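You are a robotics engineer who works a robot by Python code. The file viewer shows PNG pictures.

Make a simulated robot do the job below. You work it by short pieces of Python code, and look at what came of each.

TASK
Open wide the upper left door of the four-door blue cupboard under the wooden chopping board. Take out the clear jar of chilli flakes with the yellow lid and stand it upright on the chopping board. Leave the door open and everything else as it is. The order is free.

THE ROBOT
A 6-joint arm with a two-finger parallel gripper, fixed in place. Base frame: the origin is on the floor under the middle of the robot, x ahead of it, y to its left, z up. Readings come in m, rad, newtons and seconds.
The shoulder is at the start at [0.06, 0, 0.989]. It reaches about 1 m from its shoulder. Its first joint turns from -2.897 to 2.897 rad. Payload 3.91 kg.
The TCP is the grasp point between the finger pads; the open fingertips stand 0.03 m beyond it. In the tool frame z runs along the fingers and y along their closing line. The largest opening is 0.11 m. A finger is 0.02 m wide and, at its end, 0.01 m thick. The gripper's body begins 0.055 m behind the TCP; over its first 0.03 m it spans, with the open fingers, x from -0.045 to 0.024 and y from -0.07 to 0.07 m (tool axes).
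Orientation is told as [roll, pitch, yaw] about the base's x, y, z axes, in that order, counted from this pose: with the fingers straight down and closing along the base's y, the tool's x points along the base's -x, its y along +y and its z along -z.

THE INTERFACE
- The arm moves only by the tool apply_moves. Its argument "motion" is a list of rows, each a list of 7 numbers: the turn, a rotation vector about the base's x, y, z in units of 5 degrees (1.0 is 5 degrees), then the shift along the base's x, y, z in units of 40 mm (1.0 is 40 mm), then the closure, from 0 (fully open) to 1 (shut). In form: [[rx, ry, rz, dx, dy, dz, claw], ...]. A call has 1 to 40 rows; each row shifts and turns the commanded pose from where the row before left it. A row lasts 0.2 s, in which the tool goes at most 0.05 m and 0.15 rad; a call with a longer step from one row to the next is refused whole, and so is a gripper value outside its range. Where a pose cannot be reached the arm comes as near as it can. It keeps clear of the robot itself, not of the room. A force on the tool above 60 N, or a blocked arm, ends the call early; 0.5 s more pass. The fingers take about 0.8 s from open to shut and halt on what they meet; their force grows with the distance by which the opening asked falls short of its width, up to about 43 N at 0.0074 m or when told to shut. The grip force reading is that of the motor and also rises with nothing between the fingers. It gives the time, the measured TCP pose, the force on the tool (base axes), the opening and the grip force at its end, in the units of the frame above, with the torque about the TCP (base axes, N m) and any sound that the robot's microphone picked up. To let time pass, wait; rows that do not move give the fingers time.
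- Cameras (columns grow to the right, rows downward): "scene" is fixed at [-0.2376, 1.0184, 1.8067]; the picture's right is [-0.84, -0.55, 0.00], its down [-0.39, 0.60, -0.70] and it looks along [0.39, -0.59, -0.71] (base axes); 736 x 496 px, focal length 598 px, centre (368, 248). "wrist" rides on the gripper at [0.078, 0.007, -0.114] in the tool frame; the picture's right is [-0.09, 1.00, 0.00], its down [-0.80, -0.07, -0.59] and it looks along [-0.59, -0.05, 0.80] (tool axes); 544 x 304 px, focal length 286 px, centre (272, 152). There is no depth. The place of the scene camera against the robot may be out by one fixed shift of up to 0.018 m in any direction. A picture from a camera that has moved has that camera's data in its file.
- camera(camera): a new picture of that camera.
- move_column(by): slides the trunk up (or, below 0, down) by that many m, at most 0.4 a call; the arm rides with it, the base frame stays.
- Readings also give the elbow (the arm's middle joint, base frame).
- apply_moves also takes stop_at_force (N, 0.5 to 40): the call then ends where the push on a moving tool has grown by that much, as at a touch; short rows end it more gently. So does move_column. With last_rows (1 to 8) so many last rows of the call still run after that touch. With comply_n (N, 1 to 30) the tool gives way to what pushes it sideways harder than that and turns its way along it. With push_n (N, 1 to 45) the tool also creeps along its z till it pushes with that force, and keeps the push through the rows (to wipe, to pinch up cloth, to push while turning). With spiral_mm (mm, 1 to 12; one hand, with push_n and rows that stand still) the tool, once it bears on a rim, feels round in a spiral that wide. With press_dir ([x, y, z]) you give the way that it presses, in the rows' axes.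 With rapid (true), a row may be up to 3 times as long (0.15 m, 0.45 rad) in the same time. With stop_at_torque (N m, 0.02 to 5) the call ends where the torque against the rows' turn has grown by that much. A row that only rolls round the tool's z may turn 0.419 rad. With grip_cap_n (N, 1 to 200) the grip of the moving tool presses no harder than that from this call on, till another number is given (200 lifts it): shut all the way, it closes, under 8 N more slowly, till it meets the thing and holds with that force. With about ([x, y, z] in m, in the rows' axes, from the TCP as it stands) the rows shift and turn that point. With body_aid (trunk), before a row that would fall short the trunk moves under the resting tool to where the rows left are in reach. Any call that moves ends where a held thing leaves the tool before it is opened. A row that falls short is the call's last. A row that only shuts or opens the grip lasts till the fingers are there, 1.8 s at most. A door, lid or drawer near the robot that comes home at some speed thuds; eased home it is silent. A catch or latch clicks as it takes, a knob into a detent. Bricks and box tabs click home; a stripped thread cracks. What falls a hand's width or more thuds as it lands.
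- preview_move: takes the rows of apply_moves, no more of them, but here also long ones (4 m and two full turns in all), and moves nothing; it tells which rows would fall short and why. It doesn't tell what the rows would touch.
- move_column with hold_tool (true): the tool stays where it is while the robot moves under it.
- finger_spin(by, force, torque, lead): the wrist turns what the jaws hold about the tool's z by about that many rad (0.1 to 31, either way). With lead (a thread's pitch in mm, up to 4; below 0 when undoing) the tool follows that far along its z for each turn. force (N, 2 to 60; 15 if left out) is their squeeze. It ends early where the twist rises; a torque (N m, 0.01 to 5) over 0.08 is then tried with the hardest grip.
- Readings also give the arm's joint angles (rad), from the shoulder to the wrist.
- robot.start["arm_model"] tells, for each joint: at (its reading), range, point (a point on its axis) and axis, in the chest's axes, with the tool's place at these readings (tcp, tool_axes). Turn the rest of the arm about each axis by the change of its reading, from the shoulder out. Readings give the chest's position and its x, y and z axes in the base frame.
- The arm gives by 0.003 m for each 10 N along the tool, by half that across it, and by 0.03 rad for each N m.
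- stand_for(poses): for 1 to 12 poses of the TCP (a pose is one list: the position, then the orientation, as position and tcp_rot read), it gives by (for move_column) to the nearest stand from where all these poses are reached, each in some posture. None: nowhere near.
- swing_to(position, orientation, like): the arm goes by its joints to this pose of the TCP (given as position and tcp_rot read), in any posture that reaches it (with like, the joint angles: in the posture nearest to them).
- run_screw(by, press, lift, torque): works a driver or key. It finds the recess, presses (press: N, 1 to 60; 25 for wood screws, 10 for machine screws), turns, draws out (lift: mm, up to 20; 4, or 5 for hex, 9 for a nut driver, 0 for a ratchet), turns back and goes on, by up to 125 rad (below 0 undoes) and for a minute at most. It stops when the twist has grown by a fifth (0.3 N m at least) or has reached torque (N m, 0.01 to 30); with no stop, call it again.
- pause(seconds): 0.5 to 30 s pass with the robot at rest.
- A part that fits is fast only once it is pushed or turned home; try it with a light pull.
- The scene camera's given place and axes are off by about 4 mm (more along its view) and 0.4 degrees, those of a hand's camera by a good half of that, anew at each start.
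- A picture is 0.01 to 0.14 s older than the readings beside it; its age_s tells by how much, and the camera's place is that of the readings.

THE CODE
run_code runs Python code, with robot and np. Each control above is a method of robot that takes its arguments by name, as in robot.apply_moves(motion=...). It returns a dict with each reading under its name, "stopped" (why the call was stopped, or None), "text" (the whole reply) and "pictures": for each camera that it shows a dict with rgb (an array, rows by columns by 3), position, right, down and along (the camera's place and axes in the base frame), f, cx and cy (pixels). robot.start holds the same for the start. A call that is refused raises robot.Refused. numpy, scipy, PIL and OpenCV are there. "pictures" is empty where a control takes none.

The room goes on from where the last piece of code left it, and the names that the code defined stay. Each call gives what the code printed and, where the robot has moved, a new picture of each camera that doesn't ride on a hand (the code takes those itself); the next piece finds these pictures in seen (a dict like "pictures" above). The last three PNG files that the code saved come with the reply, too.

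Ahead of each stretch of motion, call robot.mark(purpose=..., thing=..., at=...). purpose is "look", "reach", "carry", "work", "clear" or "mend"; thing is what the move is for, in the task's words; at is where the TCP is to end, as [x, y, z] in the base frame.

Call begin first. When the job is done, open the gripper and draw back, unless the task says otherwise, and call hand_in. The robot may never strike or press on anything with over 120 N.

Request:
begin()

```text
The code runs in /workdir/runs/start0.
clock: 0.0
position: [0.1041, 0.3907, 1.1341]
tcp_rot: [-0.003, -0.001, 0.001]
ft_force: [-0.1, 0.5, -0.7]
torque: [0.0, 0.01, 0.01]
gripper_width: 0.11
finger_force: 0.0
joint angles: [-1.623, 0.19, 0.0, 1.466, 0.0, 1.485, 1.623]
elbow: [0.0592, 0.0325, 1.4219]
trunk travel left (down, up): [-0.404, 0.136]
chest position: [-0.0006, 0.0007, 0.9886]
chest axes: [[1.0, -0.0002, 0.0005], [0.0002, 1.0, -0.001], [-0.0005, 0.001, 1.0]]
at 0 s; pictures: scene
```

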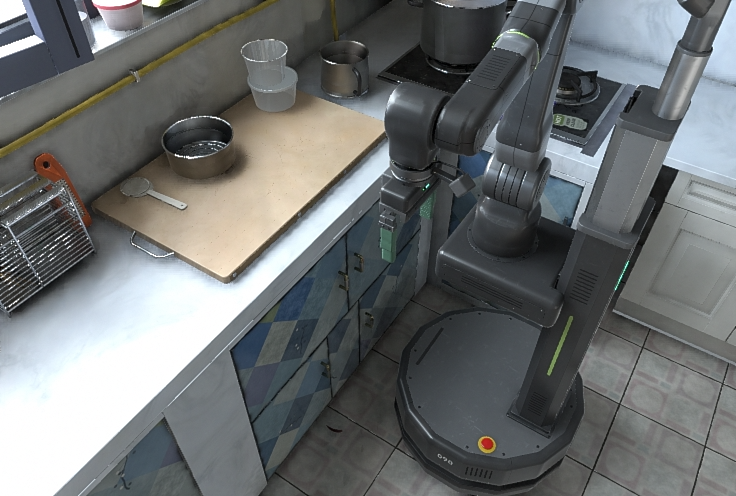

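```python
from PIL import Image
import json
print({k:v for k,v in robot.start.items() if k not in('pictures','text')})
def up(rgb,name,box=None,s=2):
    im=Image.fromarray(np.asarray(rgb).astype(np.uint8))
    if box: im=im.crop(box)
    im=im.resize((int(im.width*s),int(im.height*s)),Image.LANCZOS); im.save(name)
S0=robot.camera(camera='scene')['pictures']['scene']
W0=robot.camera(camera='wrist')['pictures']['wrist']
print({k:v for k,v in S0.items() if k!='rgb'});print({k:v for k,v in W0.items() if k!='rgb'})
up(S0['rgb'],'s.png');up(W0['rgb'],'w.png');up(S0['rgb'],'s2.png',(200,180,460,496),4)
```

```text
{'stopped': None, 'clock': 0.0, 'position': [0.1041, 0.3907, 1.1341], 'tcp_rot': [-0.003, -0.001, 0.001], 'ft_force': [-0.1, 0.5, -0.7], 'torque': [0.0, 0.01, 0.01], 'gripper_width': 0.11, 'finger_force': 0.0, 'joint angles': [-1.623, 0.19, 0.0, 1.466, 0.0, 1.485, 1.623], 'elbow': [0.0592, 0.0325, 1.4219], 'trunk travel left (down, up)': [-0.404, 0.136], 'chest position': [-0.0006, 0.0007, 0.9886], 'chest axes': [[1.0, -0.0002, 0.0005], [0.0002, 1.0, -0.001], [-0.0005, 0.001, 1.0]], 'arm_model': {'at': [-1.62368, 0.19024, 0.0, 1.46643, 0.0, 1.48475, 1.62316], 'range': [[-2.86234, 2.86234], [-1.46608, 2.05949], [0.0, 0.0], [0.03491, 2.6529], [-2.86234, 2.86234], [-2.00713, 2.00713], [-3.00197, 3.00197]], 'point': [[0.0604, -0.0008, -0.1799], [0.0605, -0.001, 0.0001], [0.0592, 0.0233, 0.1268], [0.059, 0.0307, 0.4318], [0.0531, 0.1411, 0.3722], [0.1052, 0.3882, 0.3515], [0.1052, 0.3882, 0.2815]], 'axis': [[-0.0005, 0.001, -1.0], [-0.9986, -0.0529, 0.0004], [0.0, 0.0, 0.0], [-0.9986, -0.0529, 0.0004], [-0.0528, 0.995, -0.0847], [-0.9986, -0.0529, 0.0004], [-0.0005, 0.0011, -1.0]], 'slides': [False, False, False, False, False, False, False], 'tcp': [0.1051, 0.3884, 0.1465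], 'tool_axes': [[-1.0, -0.0006, 0.0005], [-0.0006, 1.0, 0.0011], [-0.0005, 0.0011, -1.0]]}}
{'position': array([-0.2376,  1.0184,  1.8067]), 'right': array([-0.8359, -0.5489,  0.    ]), 'down': array([-0.391 ,  0.5955, -0.7018]), 'along': array([ 0.3852, -0.5867, -0.7124]), 'f': 598.4, 'cx': 368.0, 'cy': 248.0, 'age_s': 0.107}
{'position': array([0.0258, 0.3972, 1.2495]), 'right': array([ 0.0879,  0.9962, -0.0034]), 'down': array([ 0.8007, -0.0686,  0.595 ]), 'along': array([ 0.5925, -0.0551, -0.8037]), 'f': 286.1, 'cx': 272.0, 'cy': 152.0, 'age_s': 0.103}
at 0 s; pictures: s.png, w.png, s2.png
```

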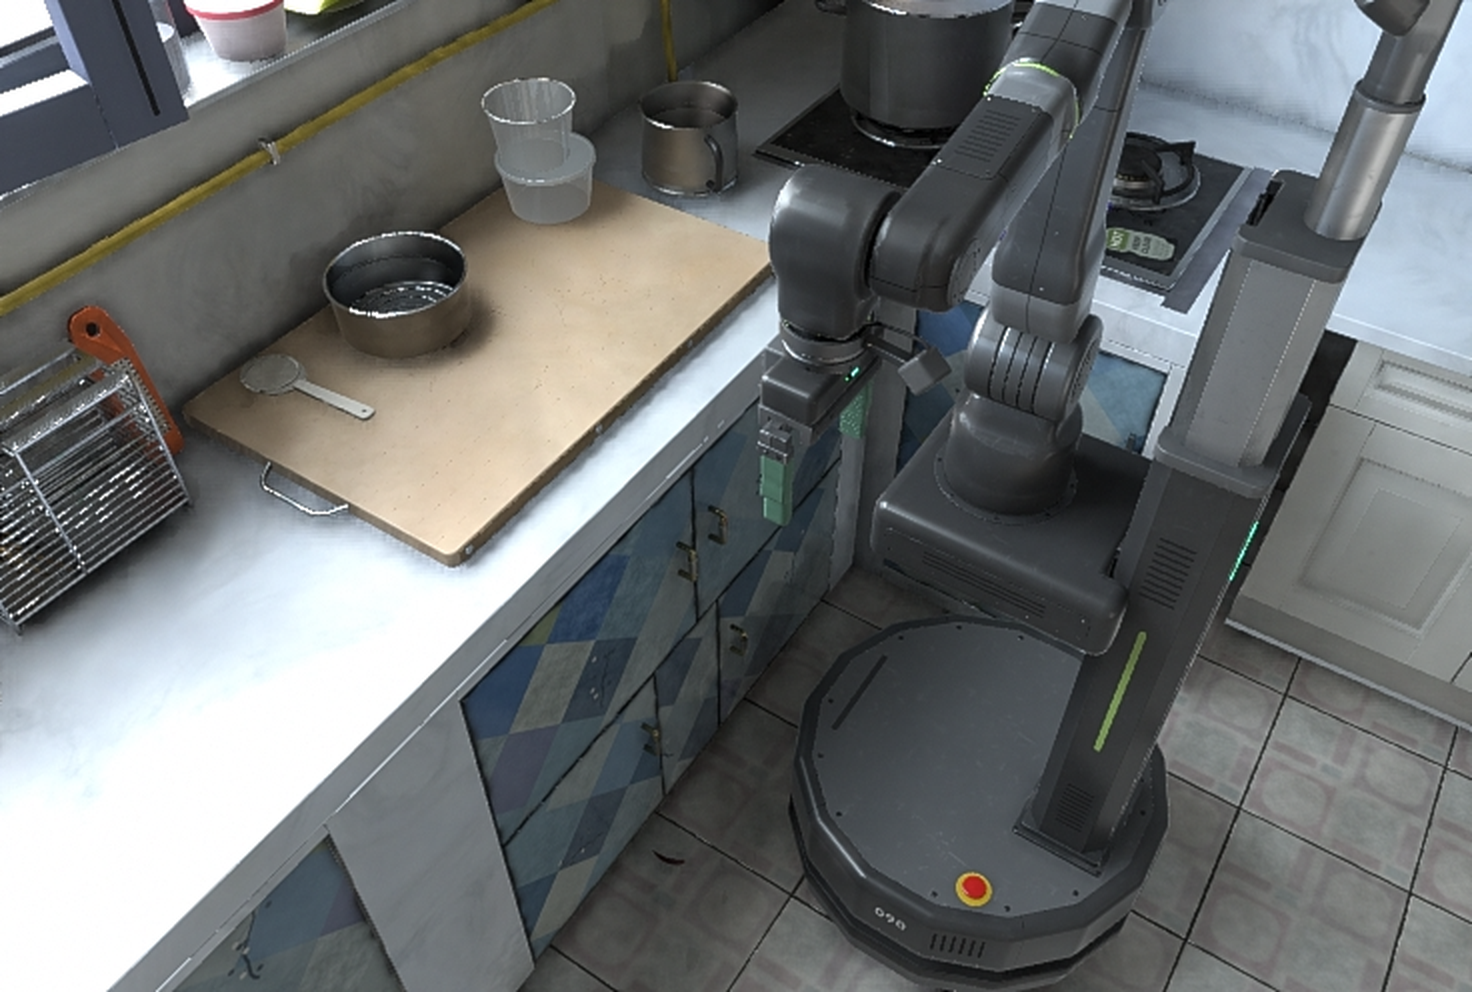

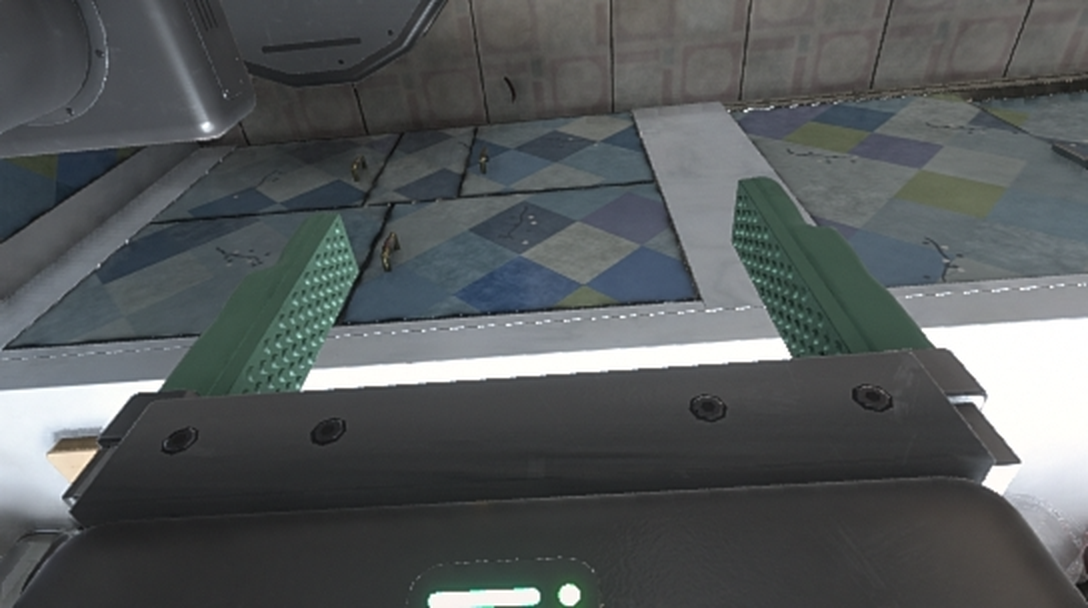

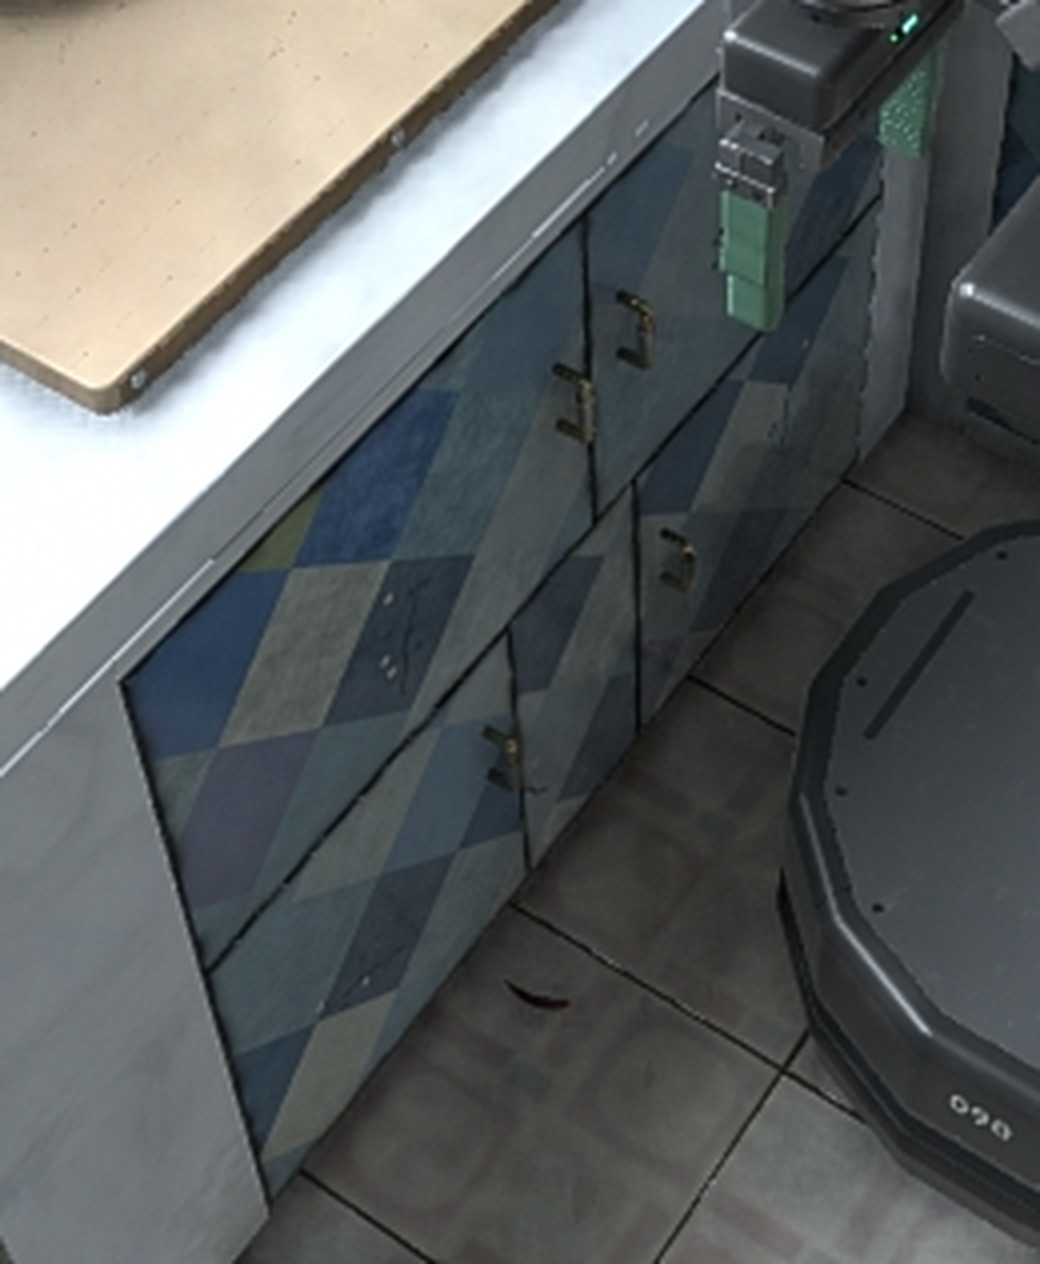

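```python
def ray(P,u,v):
    d=np.array(P['along'])+np.array(P['right'])*(u-P['cx'])/P['f']+np.array(P['down'])*(v-P['cy'])/P['f']
    return np.array(P['position'],float),d/np.linalg.norm(d)
def tri(*obs):
    A=np.zeros((3,3));b=np.zeros(3);R=[]
    for P,u,v in obs:
        o,d=ray(P,u,v);M=np.eye(3)-np.outer(d,d);A+=M;b+=M@o;R.append((o,M))
    x=np.linalg.solve(A,b)
    return x.round(4),[round(float(np.linalg.norm(M@(x-o))),4) for o,M in R]
def proj(P,x):
    d=np.array(x)-P['position'];z=d@P['along']
    return np.array([P['cx']+P['f']*(d@P['right'])/z,P['cy']+P['f']*(d@P['down'])/z])
def onplane(P,u,v,ax,val):
    o,d=ray(P,u,v);return (o+d*(val-o[ax])/d[ax]).round(4)
for n,a,b in [('TL',(230.5,350.75),(351,150.5)),('BL',(252,422.5),(327.5,91)),('TR',(346.25,233),(169,161.5)),('BR',(348.75,310.75),(194.5,102)),('floorL',(267.5,482.5),(316.5,55.5))]:
    print(n,tri((S0,*a),(W0,*b)))
up(S0['rgb'],'s2.png',(325,240,385,305),14);up(W0['rgb'],'w.png',(165,95,225,165),14)
```

```text
TL (array([0.4365, 0.5451, 0.7071]), [0.0005, 0.0005])
BL (array([0.4374, 0.5404, 0.377 ]), [0.0004, 0.0004])
TR (array([0.4186, 0.1195, 0.7302]), [0.0026, 0.0026])
BR (array([0.4389, 0.0954, 0.3748]), [0.0004, 0.0004])
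floorL (array([0.435 , 0.5471, 0.0245]), [0.0005, 0.0005])
at 0 s; pictures: s2.png, w.png
```

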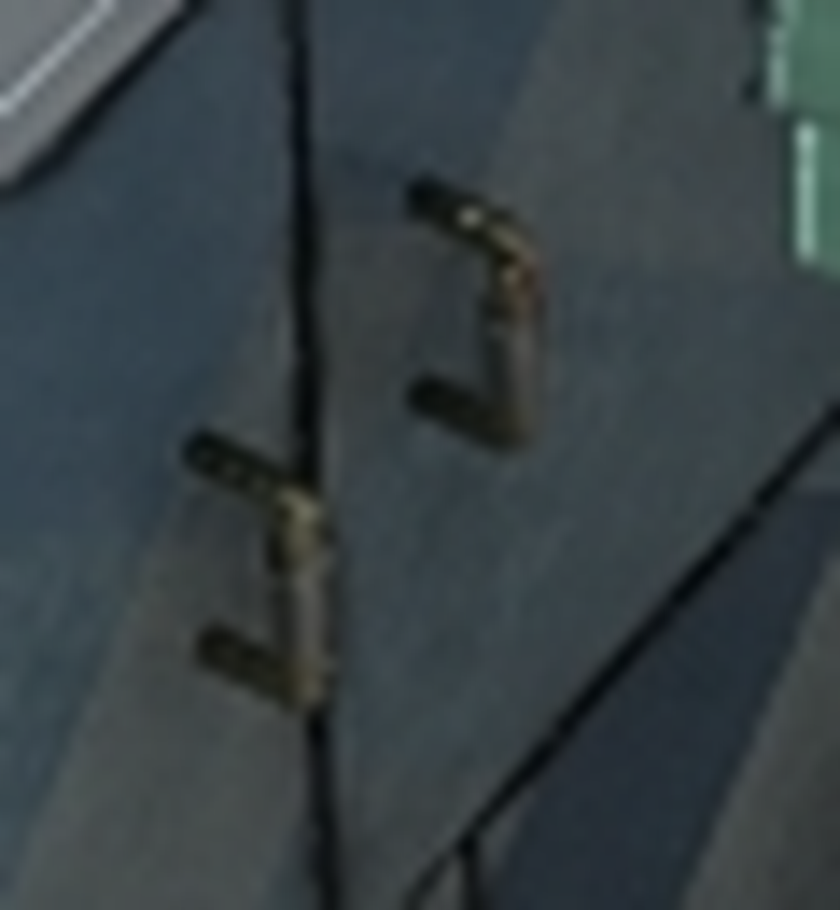

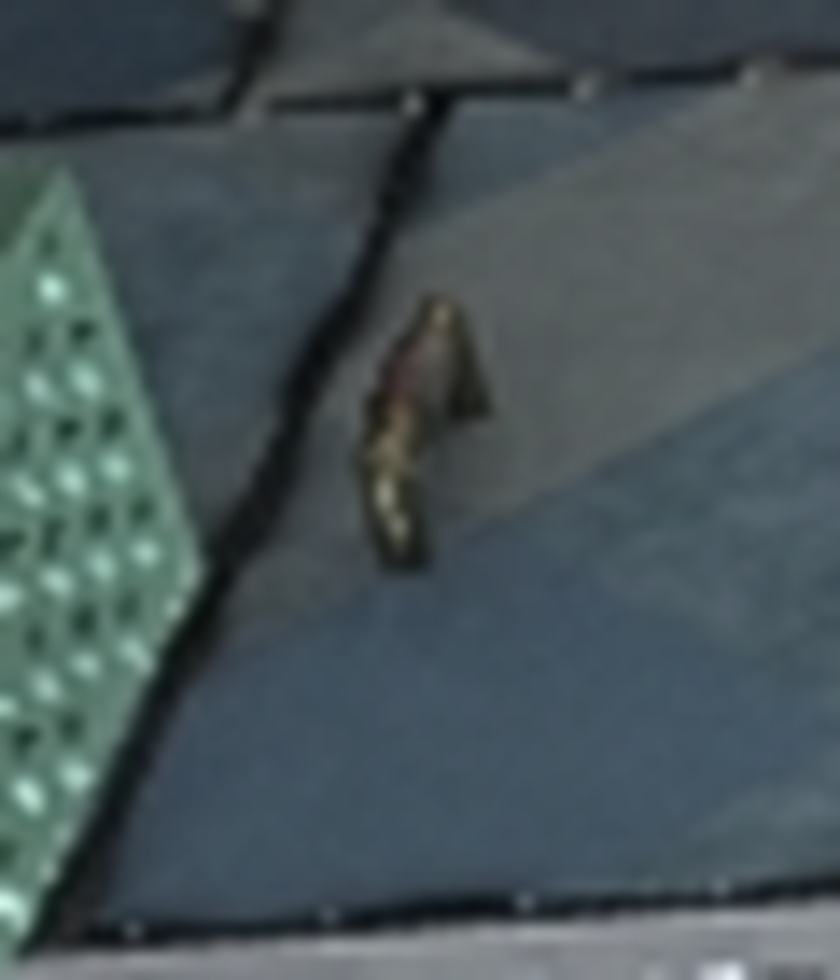

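```python
s=lambda u,v:(S0,325+u/14,240+v/14); w=lambda u,v:(W0,165+u/14,95+v/14)
print('top root',tri(s(195,447),w(405,565)))
print('bot root',tri(s(205,645),w(472,410)))
print('top corner',tri(s(303,505),w(385,455)))
print('bot corner',tri(s(308,695),w(440,310)))
print('right handle',onplane(*s(418,195),0,0.437),onplane(*s(418,395),0,0.437))
print('TR',onplane(S0,346.25,233,0,.437),onplane(W0,167,162.5,0,.437))
# counter edge
for z in (0.74,0.76,0.78,0.8,0.82):
    print(z,onplane(S0,200,352,2,z),onplane(S0,375,181,2,z),onplane(W0,272,179,2,z),onplane(W0,50,194,2,z))
print('board corner', tri((S0,393,125),(W0,26,227)))
for z in(0.78,0.8,0.82):print([onplane(S0,u,v,2,z) for u,v in[(226,278),(91,205),(295,88)]])
```

```text
top root (array([0.4274, 0.1488, 0.6056]), [0.0003, 0.0003])
bot root (array([0.4266, 0.1501, 0.5493]), [0.0001, 0.0001])
top corner (array([0.3989, 0.1536, 0.6114]), [0.0002, 0.0002])
bot corner (array([0.4026, 0.1495, 0.5494]), [0.0004, 0.0004])
right handle [0.437  0.0585 0.5926] [0.437  0.0601 0.5346]
TR [0.437  0.0959 0.7048] [0.437  0.102  0.7051]
0.74 [0.468  0.5977 0.74  ] [ 0.4679 -0.092   0.74  ] [0.4811 0.3552 0.74  ] [ 0.484  -0.2011  0.74  ]
0.76 [0.4548 0.6055 0.76  ] [ 0.4547 -0.0712  0.76  ] [0.4633 0.3569 0.76  ] [ 0.466  -0.1777  0.76  ]
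0.78 [0.4415 0.6134 0.78  ] [ 0.4414 -0.0504  0.78  ] [0.4454 0.3585 0.78  ] [ 0.448  -0.1542  0.78  ]
0.8 [0.4283 0.6213 0.8   ] [ 0.4282 -0.0296  0.8   ] [0.4275 0.3602 0.8   ] [ 0.43   -0.1307  0.8   ]
0.82 [0.4151 0.6292 0.82  ] [ 0.415  -0.0087  0.82  ] [0.4096 0.3618 0.82  ] [ 0.412  -0.1072  0.82  ]
board corner (array([ 0.4938, -0.2125,  0.8387]), [0.0106, 0.0106])
[array([0.5369, 0.4325, 0.78  ]), array([1.0035, 0.4362, 0.78  ]), array([ 0.9201, -0.31  ,  0.78  ])]
[array([0.5218, 0.4439, 0.8   ]), array([0.9794, 0.4475, 0.8   ]), array([ 0.8976, -0.2841,  0.8   ])]
[array([0.5067, 0.4554, 0.82  ]), array([0.9552, 0.4588, 0.82  ]), array([ 0.875 , -0.2583,  0.82  ])]
at 0 s; pictures: none, as the robot has not moved
```

```python
from scipy.spatial.transform import Rotation as Rot
from scipy.optimize import least_squares
AM=robot.start['arm_model']
at=np.array(AM['at']);PT=np.array(AM['point']);AX=np.array(AM['axis']);RG=np.array(AM['range'])
R0=np.diag([-1.,1,-1])
def fk(q,cz=0.9886,pts=False):
    R=np.eye(3);t=np.array([-0.0006,0.0007,cz]);P=[]
    for i in range(7):
        P.append(R@PT[i]+t)
        if i==2: continue
        Ri=Rot.from_rotvec(AX[i]/np.linalg.norm(AX[i])*(q[i]-at[i])).as_matrix()
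        t=t+R@(PT[i]-Ri@PT[i]);R=R@Ri
    p=R@np.array(AM['tcp'])+t;Rt=R@np.array(AM['tool_axes']).T
    return (p,Rt,np.array(P)) if pts else (p,Rt)
idx=[0,1,3,4,5,6]
def ik(p,R,q0,cz=0.9886):
    def f(x):
        q=np.zeros(7);q[idx]=x;pp,RR=fk(q,cz)
        return np.r_[pp-p,0.3*Rot.from_matrix(RR@R.T).as_rotvec()]
    x0=np.clip(np.array(q0)[idx],RG[idx,0]+1e-3,RG[idx,1]-1e-3)
    r=least_squares(f,x0,bounds=(RG[idx,0],RG[idx,1]));q=np.zeros(7);q[idx]=r.x
    return q,np.linalg.norm(r.fun)
def RT(yaw,tilt,spin=0): # fingers tilted from down toward heading yaw (deg)
    return (Rot.from_euler('z',yaw,degrees=True)*Rot.from_euler('y',-tilt,degrees=True)*Rot.from_euler('z',spin,degrees=True)).as_matrix()@R0
def rpy(R): return Rot.from_matrix(R@R0.T).as_euler('xyz')
def Rof(r): return Rot.from_euler('xyz',r).as_matrix()@R0
np.set_printoptions(precision=3,suppress=True,linewidth=160)
print('chest corner',tri((S0,440,252),(W0,104,65)))
H=np.array([0.435,0.543,0]);hp=np.array([0.398,0.15,0.582])
def arc(a,hp=hp): return H+Rot.from_euler('z',-a,degrees=True).apply(hp-H)
for cz in (0.9886,0.9):
  for tilt in (30,40,50):
    print(cz,tilt);q=np.array([-0.5,1.2,0,2.3,0,-1,0])
    for a in range(0,121,15):
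        q,e=ik(arc(a),RT(-a,tilt),q,cz);P=fk(q,cz,True)[2]
        print(a,arc(a),q,round(e,4),'elb',P[3],'wr',P[5])
```

```text
chest corner (array([0.154, 0.125, 0.818]), [0.0027, 0.0027])
0.9886 30
0 [0.398 0.15  0.582] [-0.759  1.424  0.     1.878  0.608 -0.649  0.182] 0.0 elb [0.363 0.287 1.101] wr [0.296 0.15  0.76 ]
15 [0.298 0.173 0.582] [-1.098  1.453  0.     1.902  1.043 -0.603  0.373] 0.0 elb [0.252 0.375 1.089] wr [0.199 0.199 0.76 ]
30 [0.206 0.221 0.582] [-1.322  1.399  0.     1.806  1.738 -0.511  0.124] 0.0 elb [0.162 0.402 1.112] wr [0.118 0.272 0.76 ]
45 [0.131 0.291 0.582] [-1.445  1.358  0.     1.657  2.378 -0.61  -0.175] 0.0 elb [0.112 0.406 1.129] wr [0.059 0.364 0.76 ]
60 [0.076 0.379 0.582] [-1.516  1.371  0.     1.422  2.763 -0.836 -0.254] 0.0 elb [0.083 0.41  1.123] wr [0.025 0.467 0.76 ]
75 [0.046 0.477 0.582] [-1.552  1.443  0.     1.106  2.862 -1.092 -0.118] 0.035 elb [0.068 0.42  1.094] wr [0.008 0.566 0.757]
90 [0.042 0.58  0.582] [-1.553  1.588  0.     0.655  2.862 -1.408  0.029] 0.083 elb [0.067 0.43  1.032] wr [0.009 0.671 0.755]
105 [0.065 0.68  0.582] [-1.515  1.822  0.     0.035  2.862 -1.772  0.121] 0.1174 elb [0.084 0.428 0.931] wr [0.039 0.757 0.764]
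120 [0.113 0.772 0.582] [-1.46   1.789  0.     0.035  2.862 -1.642  0.336] 0.1718 elb [0.107 0.428 0.945] wr [0.082 0.764 0.789]
0.9886 40
0 [0.398 0.15  0.582] [-0.831  1.507  0.     1.883  0.664 -0.882  0.236] 0.0 elb [0.347 0.314 1.066] wr [0.266 0.15  0.739]
15 [0.298 0.173 0.582] [-1.185  1.516  0.     1.867  1.185 -0.76   0.35 ] 0.0 elb [0.22  0.395 1.063] wr [0.17  0.207 0.739]
30 [0.206 0.221 0.582] [-1.394  1.445  0.     1.751  1.856 -0.682  0.08 ] 0.0 elb [0.134 0.413 1.093] wr [0.092 0.287 0.739]
45 [0.131 0.291 0.582] [-1.502  1.405  0.     1.574  2.411 -0.814 -0.17 ] 0.0 elb [0.089 0.414 1.11 ] wr [0.038 0.384 0.739]
60 [0.076 0.379 0.582] [-1.549  1.429  0.     1.308  2.75  -1.063 -0.236] 0.0 elb [0.069 0.418 1.1  ] wr [0.01  0.493 0.739]
75 [0.046 0.477 0.582] [-1.559  1.52   0.     0.951  2.862 -1.349 -0.151] 0.0318 elb [0.065 0.426 1.061] wr [0.004 0.598 0.737]
90 [0.042 0.58  0.582] [-1.545  1.784  0.     0.245  2.862 -1.844 -0.09 ] 0.0812 elb [0.071 0.43  0.947] wr [0.016 0.725 0.727]
105 [0.065 0.68  0.582] [-1.499  1.828  0.     0.035  2.862 -1.898  0.051] 0.1301 elb [0.091 0.427 0.928] wr [0.051 0.756 0.759]
120 [0.113 0.772 0.582] [-1.442  1.79   0.     0.035  2.862 -1.775  0.249] 0.2001 elb [0.115 0.427 0.944] wr [0.095 0.764 0.788]
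0.9886 50
0 [0.398 0.15  0.582] [-0.897  1.598  0.     1.858  0.742 -1.09   0.275] 0.0 elb [0.329 0.337 1.027] wr [0.241 0.15  0.714]
15 [0.298 0.173 0.582] [-1.259  1.584  0.     1.815  1.316 -0.913  0.326] 0.0 elb [0.192 0.409 1.034] wr [0.146 0.214 0.714]
30 [0.206 0.221 0.582] [-1.456  1.502  0.     1.685  1.945 -0.857  0.053] 0.0 elb [0.109 0.422 1.069] wr [0.071 0.3   0.714]
45 [0.131 0.291 0.582] [-1.547  1.463  0.     1.483  2.431 -1.016 -0.166] 0.0 elb [0.07  0.422 1.085] wr [0.02  0.402 0.714]
60 [0.076 0.379 0.582] [-1.575  1.497  0.     1.191  2.734 -1.282 -0.229] 0.0 elb [0.058 0.425 1.071] wr [-0.002  0.514  0.714]
75 [0.046 0.477 0.582] [-1.565  1.611  0.     0.785  2.862 -1.601 -0.183] 0.0248 elb [0.062 0.431 1.022] wr [0.001 0.626 0.711]
90 [0.042 0.58  0.582] [-1.535  1.851  0.     0.137  2.862 -2.007 -0.144] 0.0727 elb [0.075 0.427 0.918] wr [0.023 0.731 0.711]
105 [0.065 0.68  0.582] [-1.483  1.84   0.     0.035  2.862 -2.007 -0.014] 0.1445 elb [0.097 0.426 0.923] wr [0.063 0.753 0.75 ]
120 [0.113 0.772 0.582] [-1.422  1.796  0.     0.035  2.862 -1.915  0.154] 0.2258 elb [0.124 0.425 0.942] wr [0.111 0.762 0.784]
0.9 30
0 [0.398 0.15  0.582] [-0.742  1.159  0.     1.998  0.727 -0.535  0.018] 0.0 elb [0.336 0.252 1.118] wr [0.296 0.15  0.76 ]
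15 [0.298 0.173 0.582] [-1.059  1.178  0.     2.034  1.208 -0.546  0.131] 0.0 elb [0.245 0.329 1.111] wr [0.199 0.199 0.76 ]
30 [0.206 0.221 0.582] [-1.286  1.14   0.     1.947  1.899 -0.54  -0.103] 0.0 elb [0.164 0.354 1.125] wr [0.118 0.272 0.76 ]
45 [0.131 0.291 0.582] [-1.435  1.125  0.     1.785  2.462 -0.687 -0.292] 0.0 elb [0.11  0.362 1.131] wr [0.059 0.364 0.76 ]
60 [0.076 0.379 0.582] [-1.514  1.166  0.     1.532  2.791 -0.925 -0.299] 0.0 elb [0.081 0.374 1.116] wr [0.025 0.467 0.76 ]
75 [0.046 0.477 0.582] [-1.554  1.261  0.     1.207  2.862 -1.175 -0.137] 0.0382 elb [0.067 0.394 1.079] wr [0.007 0.567 0.756]
90 [0.042 0.58  0.582] [-1.554  1.42   0.     0.76   2.862 -1.479  0.011] 0.0836 elb [0.067 0.417 1.015] wr [0.008 0.675 0.753]
105 [0.065 0.68  0.582] [-1.514  1.715  0.     0.035  2.862 -1.917  0.083] 0.1123 elb [0.085 0.432 0.888] wr [0.042 0.777 0.758]
120 [0.113 0.772 0.582] [-1.458  1.686  0.     0.035  2.862 -1.783  0.297] 0.1629 elb [0.109 0.43  0.901] wr [0.085 0.781 0.78 ]
0.9 40
0 [0.398 0.15  0.582] [-0.822  1.251  0.     2.03   0.719 -0.799  0.141] 0.0 elb [0.327 0.287 1.083] wr [0.266 0.15  0.739]
15 [0.298 0.173 0.582] [-1.162  1.256  0.     2.019  1.274 -0.728  0.198] 0.0 elb [0.216 0.36  1.081] wr [0.17  0.207 0.739]
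30 [0.206 0.221 0.582] [-1.375  1.197  0.     1.899  1.949 -0.715 -0.066] 0.0 elb [0.134 0.374 1.104] wr [0.092 0.287 0.739]
45 [0.131 0.291 0.582] [-1.496  1.18   0.     1.705  2.46  -0.885 -0.252] 0.0 elb [0.088 0.377 1.11 ] wr [0.038 0.384 0.739]
60 [0.076 0.379 0.582] [-1.548  1.229  0.     1.426  2.765 -1.139 -0.271] 0.0 elb [0.069 0.388 1.092] wr [0.01  0.493 0.739]
75 [0.046 0.477 0.582] [-1.56   1.339  0.     1.066  2.862 -1.416 -0.168] 0.033 elb [0.064 0.406 1.048] wr [0.004 0.599 0.736]
90 [0.042 0.58  0.582] [-1.545  1.56   0.     0.487  2.862 -1.817 -0.084] 0.081 elb [0.071 0.429 0.955] wr [0.016 0.72  0.73 ]
105 [0.065 0.68  0.582] [-1.498  1.729  0.     0.035  2.862 -2.007  0.023] 0.1204 elb [0.091 0.431 0.882] wr [0.053 0.775 0.747]
120 [0.113 0.772 0.582] [-1.439  1.692  0.     0.035  2.862 -1.916  0.209] 0.1886 elb [0.117 0.429 0.898] wr [0.1   0.779 0.775]
0.9 50
0 [0.398 0.15  0.582] [-0.893  1.356  0.     2.028  0.766 -1.038  0.218] 0.0 elb [0.317 0.318 1.041] wr [0.241 0.15  0.714]
15 [0.298 0.173 0.582] [-1.247  1.34   0.     1.984  1.361 -0.898  0.232] 0.0 elb [0.19  0.385 1.047] wr [0.146 0.214 0.714]
30 [0.206 0.221 0.582] [-1.445  1.265  0.     1.841  1.997 -0.888 -0.044] 0.0 elb [0.109 0.391 1.078] wr [0.071 0.3   0.714]
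45 [0.131 0.291 0.582] [-1.544  1.246  0.     1.622  2.458 -1.076 -0.225] 0.0 elb [0.07  0.391 1.085] wr [0.02  0.402 0.714]
60 [0.076 0.379 0.582] [-1.575  1.3    0.     1.32   2.74  -1.344 -0.256] 0.0 elb [0.058 0.401 1.064] wr [-0.002  0.514  0.714]
75 [0.046 0.477 0.582] [-1.565  1.425  0.     0.925  2.862 -1.647 -0.195] 0.0246 elb [0.062 0.418 1.012] wr [0.001 0.627 0.711]
90 [0.042 0.58  0.582] [-1.536  1.643  0.     0.353  2.862 -2.007 -0.142] 0.0727 elb [0.075 0.432 0.919] wr [0.023 0.734 0.709]
105 [0.065 0.68  0.582] [-1.486  1.708  0.     0.123  2.862 -2.007 -0.015] 0.139 elb [0.096 0.431 0.891] wr [0.062 0.766 0.733]
120 [0.113 0.772 0.582] [-1.422  1.706  0.     0.035  2.862 -2.007  0.131] 0.2124 elb [0.124 0.428 0.892] wr [0.113 0.777 0.764]
at 0 s; pictures: none, as the robot has not moved
```

```python
def fore_end(q,cz):
    p,R,P=fk(q,cz,True)
    q2=q.copy();q2[4]+=np.pi
    return (P[5]+fk(q2,cz,True)[2][5])/2
bar=np.array([0.403,0.15,0.58])
for cz in (0.9886,0.85):
  for tilt in (50,):
    print(cz,tilt);q=np.array([-0.8,1.3,0,2.0,-2.3,1,0])
    for a in list(range(0,91,15))+[95,100]:
        R=RT(-8-0.52*a,tilt,180);p=arc(a,bar)-0.012*R[:,2]
        q,e=ik(p,R,q,cz);P=fk(q,cz,True)[2]
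        print(a,p,q,round(e,4),'elb',P[3],'fe',fore_end(q,cz),'wr',P[5])
for cz in (1.1,0.9886,0.85,0.7):
  for p in ([0.55,0.3,0.46],[0.62,0.3,0.46],[0.62,0.2,0.9]):
    q,e=ik(np.array(p),RT(0,75,180),np.array([-0.8,1.3,0,2.0,-2.3,1,0]),cz);P=fk(q,cz,True)[2]
    print(cz,p,q,round(e,4),'elb',P[3],'j5',P[4],'fe',fore_end(q,cz))
```

```text
0.9886 50
0 [0.394 0.151 0.588] [-0.541  1.6    0.     2.046 -2.615  1.292  0.321] 0.0 elb [0.429 0.222 1.026] fe [0.243 0.11  0.735] wr [0.238 0.173 0.719]
15 [0.294 0.174 0.588] [-1.045  1.622  0.     2.127 -2.184  1.138  0.654] 0.0 elb [0.277 0.373 1.017] fe [0.153 0.16  0.75 ] wr [0.142 0.217 0.719]
30 [0.202 0.222 0.588] [-1.575  1.545  0.     2.047 -1.571  0.777  0.604] 0.0 elb [0.058 0.428 1.05 ] fe [0.059 0.227 0.748] wr [0.058 0.285 0.719]
45 [0.127 0.293 0.588] [-1.868  1.483  0.     1.778 -0.801  0.787  0.112] 0.0 elb [-0.064  0.405  1.077] fe [-0.037  0.317  0.725] wr [-0.007  0.374  0.719]
60 [0.072 0.38  0.588] [-1.915  1.489  0.     1.417 -0.465  1.081 -0.138] 0.0 elb [-0.083  0.399  1.074] fe [-0.095  0.433  0.713] wr [-0.05   0.479  0.719]
75 [0.041 0.479 0.588] [-1.881  1.578  0.     0.983 -0.337  1.414 -0.239] 0.0 elb [-0.072  0.409  1.036] fe [-0.119  0.558  0.708] wr [-0.066  0.594  0.719]
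90 [0.037 0.583 0.588] [-1.816  1.804  0.     0.331 -0.291  1.834 -0.321] 0.0 elb [-0.044  0.417  0.938] fe [-0.112  0.686  0.704] wr [-0.054  0.711  0.719]
95 [0.041 0.617 0.588] [-1.792  1.921  0.     0.035 -0.295  1.994 -0.358] 0.0101 elb [-0.032  0.411  0.889] fe [-0.102  0.718  0.707] wr [-0.042  0.739  0.725]
100 [0.049 0.651 0.588] [-1.77   1.901  0.     0.035 -0.285  1.969 -0.343] 0.0387 elb [-0.024  0.414  0.897] fe [-0.087  0.727  0.722] wr [-0.027  0.745  0.739]
0.85 50
0 [0.394 0.151 0.588] [-0.546  1.204  0.     2.296 -2.585  1.166  0.243] 0.0 elb [0.388 0.199 1.051] fe [0.24  0.109 0.731] wr [0.238 0.173 0.719]
15 [0.294 0.174 0.588] [-1.062  1.225  0.     2.386 -2.111  1.055  0.529] 0.0 elb [0.249 0.338 1.043] fe [0.147 0.157 0.745] wr [0.142 0.217 0.719]
30 [0.202 0.222 0.588] [-1.624  1.158  0.     2.27  -1.357  0.777  0.368] 0.0 elb [0.04  0.373 1.069] fe [0.048 0.224 0.737] wr [0.058 0.285 0.719]
45 [0.127 0.293 0.588] [-1.881  1.129  0.     1.961 -0.685  0.913 -0.043] 0.0 elb [-0.052  0.349  1.079] fe [-0.043  0.32   0.717] wr [-0.007  0.374  0.719]
60 [0.072 0.38  0.588] [-1.916  1.175  0.     1.592 -0.436  1.206 -0.204] 0.0 elb [-0.068  0.355  1.063] fe [-0.097  0.435  0.709] wr [-0.05   0.479  0.719]
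75 [0.041 0.479 0.588] [-1.881  1.292  0.     1.168 -0.333  1.509 -0.272] 0.0 elb [-0.062  0.38   1.017] fe [-0.12   0.559  0.706] wr [-0.066  0.594  0.719]
90 [0.037 0.583 0.588] [-1.816  1.498  0.     0.616 -0.292  1.855 -0.328] 0.0 elb [-0.043  0.412  0.932] fe [-0.112  0.686  0.703] wr [-0.054  0.711  0.719]
95 [0.041 0.617 0.588] [-1.79   1.609  0.     0.349 -0.295  2.007 -0.358] 0.0007 elb [-0.034  0.421  0.884] fe [-0.102  0.728  0.702] wr [-0.043  0.749  0.72 ]
100 [0.049 0.651 0.588] [-1.767  1.635  0.     0.267 -0.295  2.007 -0.358] 0.0257 elb [-0.024  0.424  0.873] fe [-0.088  0.742  0.709] wr [-0.028  0.76   0.727]
1.1 [0.55, 0.3, 0.46] [-0.663  2.059  0.     1.016 -2.466  1.154 -0.044] 0.0585 elb [0.377 0.248 0.943] j5 [0.344 0.222 0.824] fe [0.357 0.232 0.58 ]
1.1 [0.62, 0.3, 0.46] [-0.56   2.059  0.     0.882 -2.544  1.034 -0.116] 0.0629 elb [0.401 0.214 0.942] j5 [0.379 0.2   0.82 ] fe [0.42  0.226 0.58 ]
1.1 [0.62, 0.2, 0.9] [-0.358  1.174  0.     1.807 -2.763  1.159 -0.063] 0.0 elb [0.413 0.132 1.312] j5 [0.384 0.121 1.191] fe [0.421 0.135 0.949]
0.9886 [0.55, 0.3, 0.46] [-0.677  1.957  0.     1.163 -2.461  1.293 -0.015] 0.0 elb [0.385 0.261 0.873] j5 [0.348 0.231 0.757] fe [0.352 0.235 0.512]
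0.9886 [0.62, 0.3, 0.46] [-0.578  1.966  0.     0.998 -2.529  1.162 -0.106] 0.0 elb [0.408 0.227 0.87 ] j5 [0.384 0.211 0.747] fe [0.42  0.235 0.506]
0.9886 [0.62, 0.2, 0.9] [-0.361  0.892  0.     1.886 -2.715  0.973 -0.154] 0.0 elb [0.344 0.107 1.298] j5 [0.338 0.105 1.172] fe [0.419 0.136 0.943]
0.85 [0.55, 0.3, 0.46] [-0.676  1.635  0.     1.527 -2.468  1.325  0.012] 0.0 elb [0.397 0.27  0.873] j5 [0.356 0.238 0.759] fe [0.352 0.235 0.514]
0.85 [0.62, 0.3, 0.46] [-0.577  1.637  0.     1.371 -2.54   1.198 -0.079] 0.0 elb [0.422 0.236 0.872] j5 [0.393 0.217 0.751] fe [0.421 0.235 0.508]
0.85 [0.62, 0.2, 0.9] [-0.374  0.572  0.     1.876 -2.55   0.687 -0.379] 0.0 elb [0.238 0.069 1.239] j5 [0.27  0.082 1.118] fe [0.416 0.14  0.93 ]
0.7 [0.55, 0.3, 0.46] [-0.679  1.277  0.     1.789 -2.448  1.251 -0.051] 0.0 elb [0.369 0.249 0.873] j5 [0.337 0.223 0.754] fe [0.351 0.235 0.51 ]
0.7 [0.62, 0.3, 0.46] [-0.579  1.292  0.     1.627 -2.515  1.126 -0.135] 0.0 elb [0.394 0.218 0.867] j5 [0.375 0.206 0.743] fe [0.42  0.236 0.504]
0.7 [0.62, 0.2, 0.9] [-0.435  0.337  0.     1.746 -2.035  0.473 -0.939] 0.0 elb [0.146 0.039 1.122] j5 [0.215 0.071 1.022] fe [0.408 0.162 0.902]
at 0 s; pictures: none, as the robot has not moved
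```

```python
cz=0.81;TILT=46
def yaw_of(a): return -np.interp(a,[0,15,30,45,60,75,95],[8,21,32,41,48,53,57])
q=np.array([-0.8,1.3,0,2.0,-2.3,1,0]);poses=[]
for a in [0,8,15,22,30,45,60,75,90,95]:
    R=RT(yaw_of(a),TILT,180);p=arc(a,bar)-0.012*R[:,2]
    q,e=ik(p,R,q,cz);print(a,p,q,round(e,4),'fe',fore_end(q,cz));poses.append(list(p)+list(rpy(R)))
print(robot.stand_for(poses=poses)['text'])
Rg=RT(-8,TILT,180);pre=bar-0.09*Rg[:,2]
q1,e=ik(pre,Rg,np.array([-0.6,1.1,0,2.3,-2.5,1,0.2]),cz);print(pre,q1,e,fore_end(q1,cz))
q0=np.array(robot.start['joint angles'])
for t in np.linspace(0,1,11):
    q=q0+(q1-q0)*t;p,R,P=fk(q,cz,True);print(round(t,1),p,R[:,2],'cam',p+R@[.078,.007,-.114],'wr',P[5],'fe',fore_end(q,cz))
```

```text
0 [0.394 0.151 0.588] [-0.522  1.014  0.     2.336 -2.577  0.974  0.153] 0.0 fe [0.246 0.107 0.738]
8 [0.34  0.161 0.588] [-0.786  1.027  0.     2.405 -2.288  0.974  0.304] 0.0 fe [0.195 0.135 0.745]
15 [0.294 0.175 0.588] [-1.069  1.018  0.     2.414 -1.958  0.88   0.376] 0.0 fe [0.15  0.165 0.748]
22 [0.25  0.194 0.588] [-1.352  1.001  0.     2.375 -1.566  0.775  0.328] 0.0 fe [0.104 0.198 0.746]
30 [0.203 0.223 0.588] [-1.616  0.986  0.     2.259 -1.056  0.749  0.124] 0.0 fe [0.049 0.244 0.736]
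45 [0.128 0.293 0.588] [-1.826  0.994  0.     1.943 -0.512  0.978 -0.139] 0.0 fe [-0.03   0.346  0.724]
60 [0.073 0.381 0.588] [-1.868  1.065  0.     1.591 -0.325  1.256 -0.209] 0.0 fe [-0.079  0.455  0.721]
75 [0.042 0.479 0.588] [-1.851  1.193  0.     1.195 -0.26   1.525 -0.247] 0.0 fe [-0.104  0.568  0.719]
90 [0.037 0.582 0.588] [-1.807  1.388  0.     0.703 -0.262  1.814 -0.318] 0.0 fe [-0.104  0.682  0.716]
95 [0.042 0.616 0.588] [-1.787  1.483  0.     0.48  -0.275  1.936 -0.356] 0.0 fe [-0.098  0.72   0.714]
by: -0.2
[0.339 0.159 0.643] [-0.722  0.822  0.     2.479 -2.38   0.914  0.152] 4.624551842748327e-09 [0.191 0.115 0.792]
0.0 [0.105 0.389 0.957] [-0.001  0.002 -1.   ] cam [0.027 0.396 1.071] wr [0.105 0.389 1.162] fe [0.04  0.385 1.162]
0.1 [0.185 0.374 0.918] [ 0.229 -0.108 -0.967] cam [0.083 0.384 1.011] wr [0.138 0.396 1.117] fe [0.075 0.395 1.102]
0.2 [0.256 0.351 0.891] [ 0.423 -0.224 -0.878] cam [0.137 0.359 0.962] wr [0.169 0.396 1.071] fe [0.111 0.392 1.044]
0.3 [0.315 0.324 0.871] [ 0.577 -0.319 -0.752] cam [0.187 0.325 0.924] wr [0.197 0.389 1.025] fe [0.144 0.377 0.989]
0.4 [0.361 0.299 0.853] [ 0.694 -0.373 -0.616] cam [0.231 0.287 0.898] wr [0.219 0.375 0.979] fe [0.172 0.352 0.94 ]
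0.5 [0.395 0.276 0.831] [ 0.778 -0.381 -0.5  ] cam [0.267 0.252 0.879] wr [0.235 0.354 0.933] fe [0.194 0.319 0.896]
0.6 [0.415 0.255 0.802] [ 0.835 -0.347 -0.428] cam [0.296 0.221 0.865] wr [0.244 0.326 0.89 ] fe [0.209 0.28  0.859]
0.7 [0.421 0.234 0.766] [ 0.864 -0.287 -0.414] cam [0.316 0.197 0.849] wr [0.244 0.293 0.851] fe [0.216 0.238 0.83 ]
0.8 [0.411 0.211 0.725] [ 0.86  -0.217 -0.463] cam [0.327 0.179 0.83 ] wr [0.235 0.255 0.819] fe [0.214 0.195 0.809]
0.9 [0.384 0.186 0.681] [ 0.812 -0.152 -0.563] cam [0.326 0.166 0.805] wr [0.217 0.217 0.797] fe [0.205 0.153 0.796]
1.0 [0.339 0.159 0.643] [ 0.712 -0.1   -0.695] cam [0.31  0.156 0.778] wr [0.193 0.18  0.785] fe [0.191 0.115 0.792]
at 0 s; pictures: scene
```

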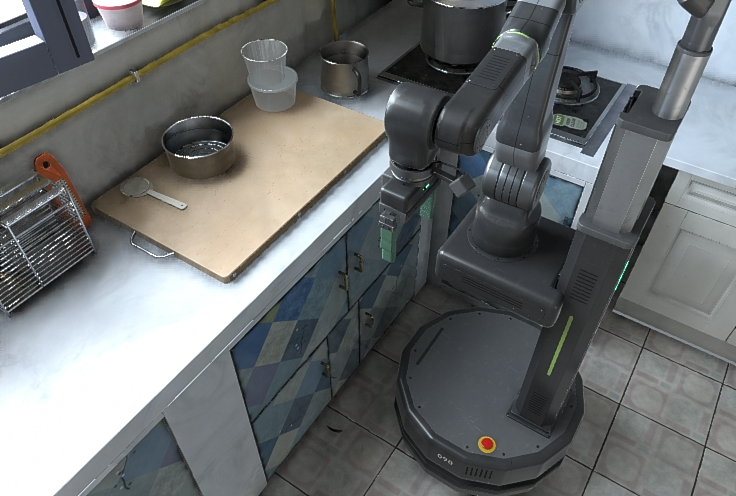

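```python
ST={'p':np.array(robot.start['position']),'R':Rof(robot.start['tcp_rot']),'q':np.array(robot.start['joint angles']),'cz':0.9886}
def upd(r,show=True):
    ST.update(p=np.array(r['position']),R=Rof(r['tcp_rot']),q=np.array(r['joint angles']),cz=r['chest position'][2],r=r)
    if show: print(r['text'])
    return r
def rows_of(path,p=None,R=None):
    p=ST['p'] if p is None else p;R=ST['R'] if R is None else R;rows=[]
    for pp,RR,c in path:
        rv=Rot.from_matrix(RR@R.T).as_rotvec()
        rows.append([float(x) for x in np.r_[np.degrees(rv)/5,(pp-p)/0.04,c]]);p,R=pp,RR
    return rows
def slerp(Ra,Rb,t): return Rot.from_rotvec(t*Rot.from_matrix(Rb@Ra.T).as_rotvec()).as_matrix()@Ra
def check(path,every=1):
    q=ST['q']
    for i,(p,R,c) in enumerate(path):
        q,e=ik(p,R,q,ST['cz'])
        if i%every==0 or i==len(path)-1 or e>1e-3: print(i,p,q,round(e,4),'elb',fk(q,ST['cz'],True)[2][3],'fe',fore_end(q,ST['cz']))
robot.mark(purpose='reach',thing='handle of the upper left door',at=[float(x) for x in pre])
upd(robot.move_column(by=-0.2))
N=24;p0=ST['p'];path=[]
for i in range(1,N+1):
    t=i/N
    c=np.array([0.30,0.28,0.80]);p=(1-t)**2*p0+2*t*(1-t)*c+t*t*pre
    path.append((p,RT(-8,TILT*t,180*t),0.55*t))
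check(path,2)
rows=rows_of(path);print(robot.preview_move(motion=rows)['text'])
```

```text
clock: 3.0
position: [0.104, 0.3897, 0.9348]
tcp_rot: [-0.003, -0.003, 0.001]
ft_force: [-0.4, 0.5, -0.5]
torque: [-0.02, 0.01, 0.0]
gripper_width: 0.11
finger_force: 0.1
joint angles: [-1.623, 0.19, 0.0, 1.464, 0.0, 1.487, 1.623]
elbow: [0.0586, 0.0326, 1.2192]
trunk travel left (down, up): [-0.204, 0.336]
chest position: [-0.001, 0.0007, 0.788]
chest axes: [[1.0, 0.0, 0.0005], [0.0, 1.0, -0.001], [-0.0005, 0.001, 1.0]]
0 [0.12  0.381 0.924] [-1.602  0.183  0.     1.512 -0.034  1.453  1.615] 0.0 elb [0.059 0.028 1.22 ] fe [0.048 0.379 1.126]
2 [0.151 0.362 0.901] [-1.556  0.169  0.     1.608 -0.102  1.379  1.323] 0.0 elb [0.06  0.022 1.22 ] fe [0.065 0.365 1.098]
4 [0.179 0.344 0.878] [-1.511  0.162  0.     1.702 -0.174  1.296  1.045] 0.0 elb [0.061 0.019 1.221] fe [0.081 0.349 1.069]
6 [0.205 0.325 0.854] [-1.467  0.161  0.     1.797 -0.252  1.204  0.783] 0.0 elb [0.062 0.019 1.221] fe [0.095 0.332 1.039]
8 [0.229 0.306 0.831] [-1.424  0.169  0.     1.892 -0.339  1.104  0.542] 0.0 elb [0.063 0.022 1.22 ] fe [0.107 0.313 1.007]
10 [0.251 0.287 0.806] [-1.379  0.186  0.     1.987 -0.443  0.996  0.328] 0.0 elb [0.066 0.029 1.22 ] fe [0.117 0.293 0.975]
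12 [0.27  0.268 0.782] [-1.331  0.216  0.     2.085 -0.575  0.882  0.149] 0.0 elb [0.07  0.041 1.219] fe [0.126 0.27  0.942]
14 [0.288 0.248 0.757] [-1.273  0.26   0.     2.185 -0.755  0.767  0.023] 0.0 elb [0.078 0.059 1.217] fe [0.135 0.243 0.908]
16 [0.303 0.229 0.732] [-1.193  0.321  0.     2.286 -1.022  0.661 -0.024] 0.0 elb [0.093 0.081 1.212] fe [0.144 0.212 0.877]
18 [0.316 0.209 0.707] [-1.071  0.402  0.     2.376 -1.408  0.599  0.021] 0.0 elb [0.119 0.107 1.203] fe [0.157 0.178 0.849]
20 [0.327 0.189 0.682] [-0.921  0.506  0.     2.438 -1.846  0.627  0.095] 0.0 elb [0.16  0.13  1.189] fe [0.172 0.148 0.826]
22 [0.335 0.169 0.656] [-0.79   0.641  0.     2.476 -2.19   0.756  0.101] 0.0 elb [0.213 0.154 1.163] fe [0.184 0.125 0.801]
23 [0.339 0.159 0.643] [-0.736  0.722  0.     2.49  -2.314  0.85   0.071] 0.0 elb [0.243 0.165 1.144] fe [0.187 0.115 0.788]
would fall short: row 24 (row 24: the arm would meet the robot's body; short by 0.008 m and 0.07 rad; another posture of the arm reaches the last pose; with body_aid the robot looks for a place from which the rows are in reach)
at 3 s; pictures: scene
```

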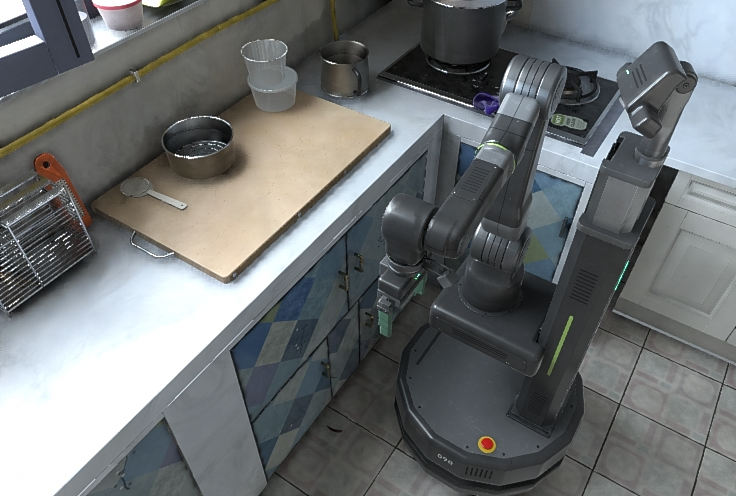

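```python
S1=seen['scene']
def yaw_of(a): return -np.interp(a,[0,15,30,45,60,75,95],[12,24,34,42,48,53,57])
Rg=RT(-12,TILT,180);pre=np.array([0.345,0.172,0.64])
def approach(N):
    path=[]
    for i in range(1,N+1):
        t=i/N
        c=np.array([0.29,0.26,0.76]);p=(1-t)**2*p0+2*t*(1-t)*c+t*t*pre
        path.append((p,RT(-12*t,TILT*t,180*t),0.55*t))
    return path
pv=approach(22)
for a in [0,5,10,15,22,30,45,60,75,85,90,95]:
    R=RT(yaw_of(a),TILT,180);pv.append((arc(a,bar)-0.012*R[:,2],R,0.55))
print(robot.preview_move(motion=rows_of(pv))['text'])
print(np.linalg.norm(np.array(rows_of(approach(22)))[:,:3],axis=1)*5)
```

```text
every row is in reach
[7.817 7.918 7.919 7.922 7.925 7.928 7.933 7.938 7.944 7.95  7.958 7.966 7.974 7.984 7.994 8.004 8.015 8.027 8.04  8.053 8.066 8.08 ]
at 3 s; pictures: scene
```

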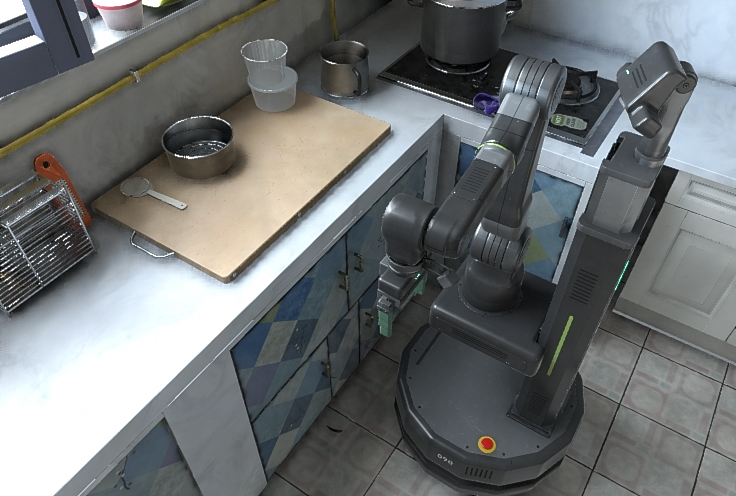

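```python
def wpic(): return robot.camera(camera='wrist')['pictures']['wrist']
W1=wpic()
robot.mark(purpose='reach',thing='handle of the upper left door',at=[float(x) for x in pre])
upd(robot.apply_moves(motion=rows_of(approach(22))))
W2=wpic();up(W1['rgb'],'w1.png',s=2);up(W2['rgb'],'w2.png',s=3)
```

```text
clock: 8.1
position: [0.3468, 0.1738, 0.6394]
tcp_rot: [0.001, 0.806, 2.929]
ft_force: [-0.1, -0.1, 0.1]
torque: [0.01, 0.02, 0.0]
gripper_width: 0.0488
finger_force: 0.0
joint angles: [-0.82, 0.731, 0.0, 2.436, -2.131, 0.82, 0.031]
elbow: [0.2297, 0.183, 1.1436]
joints allow a turn about the tool's z of: [2.967, -2.967]
trunk travel left (down, up): [-0.204, 0.336]
chest position: [0.002, 0.0008, 0.7893]
chest axes: [[1.0, 0.0, -0.0004], [0.0, 1.0, -0.0009], [0.0004, 0.0009, 1.0]]
at 8 s; pictures: scene, w1.png, w2.png
```

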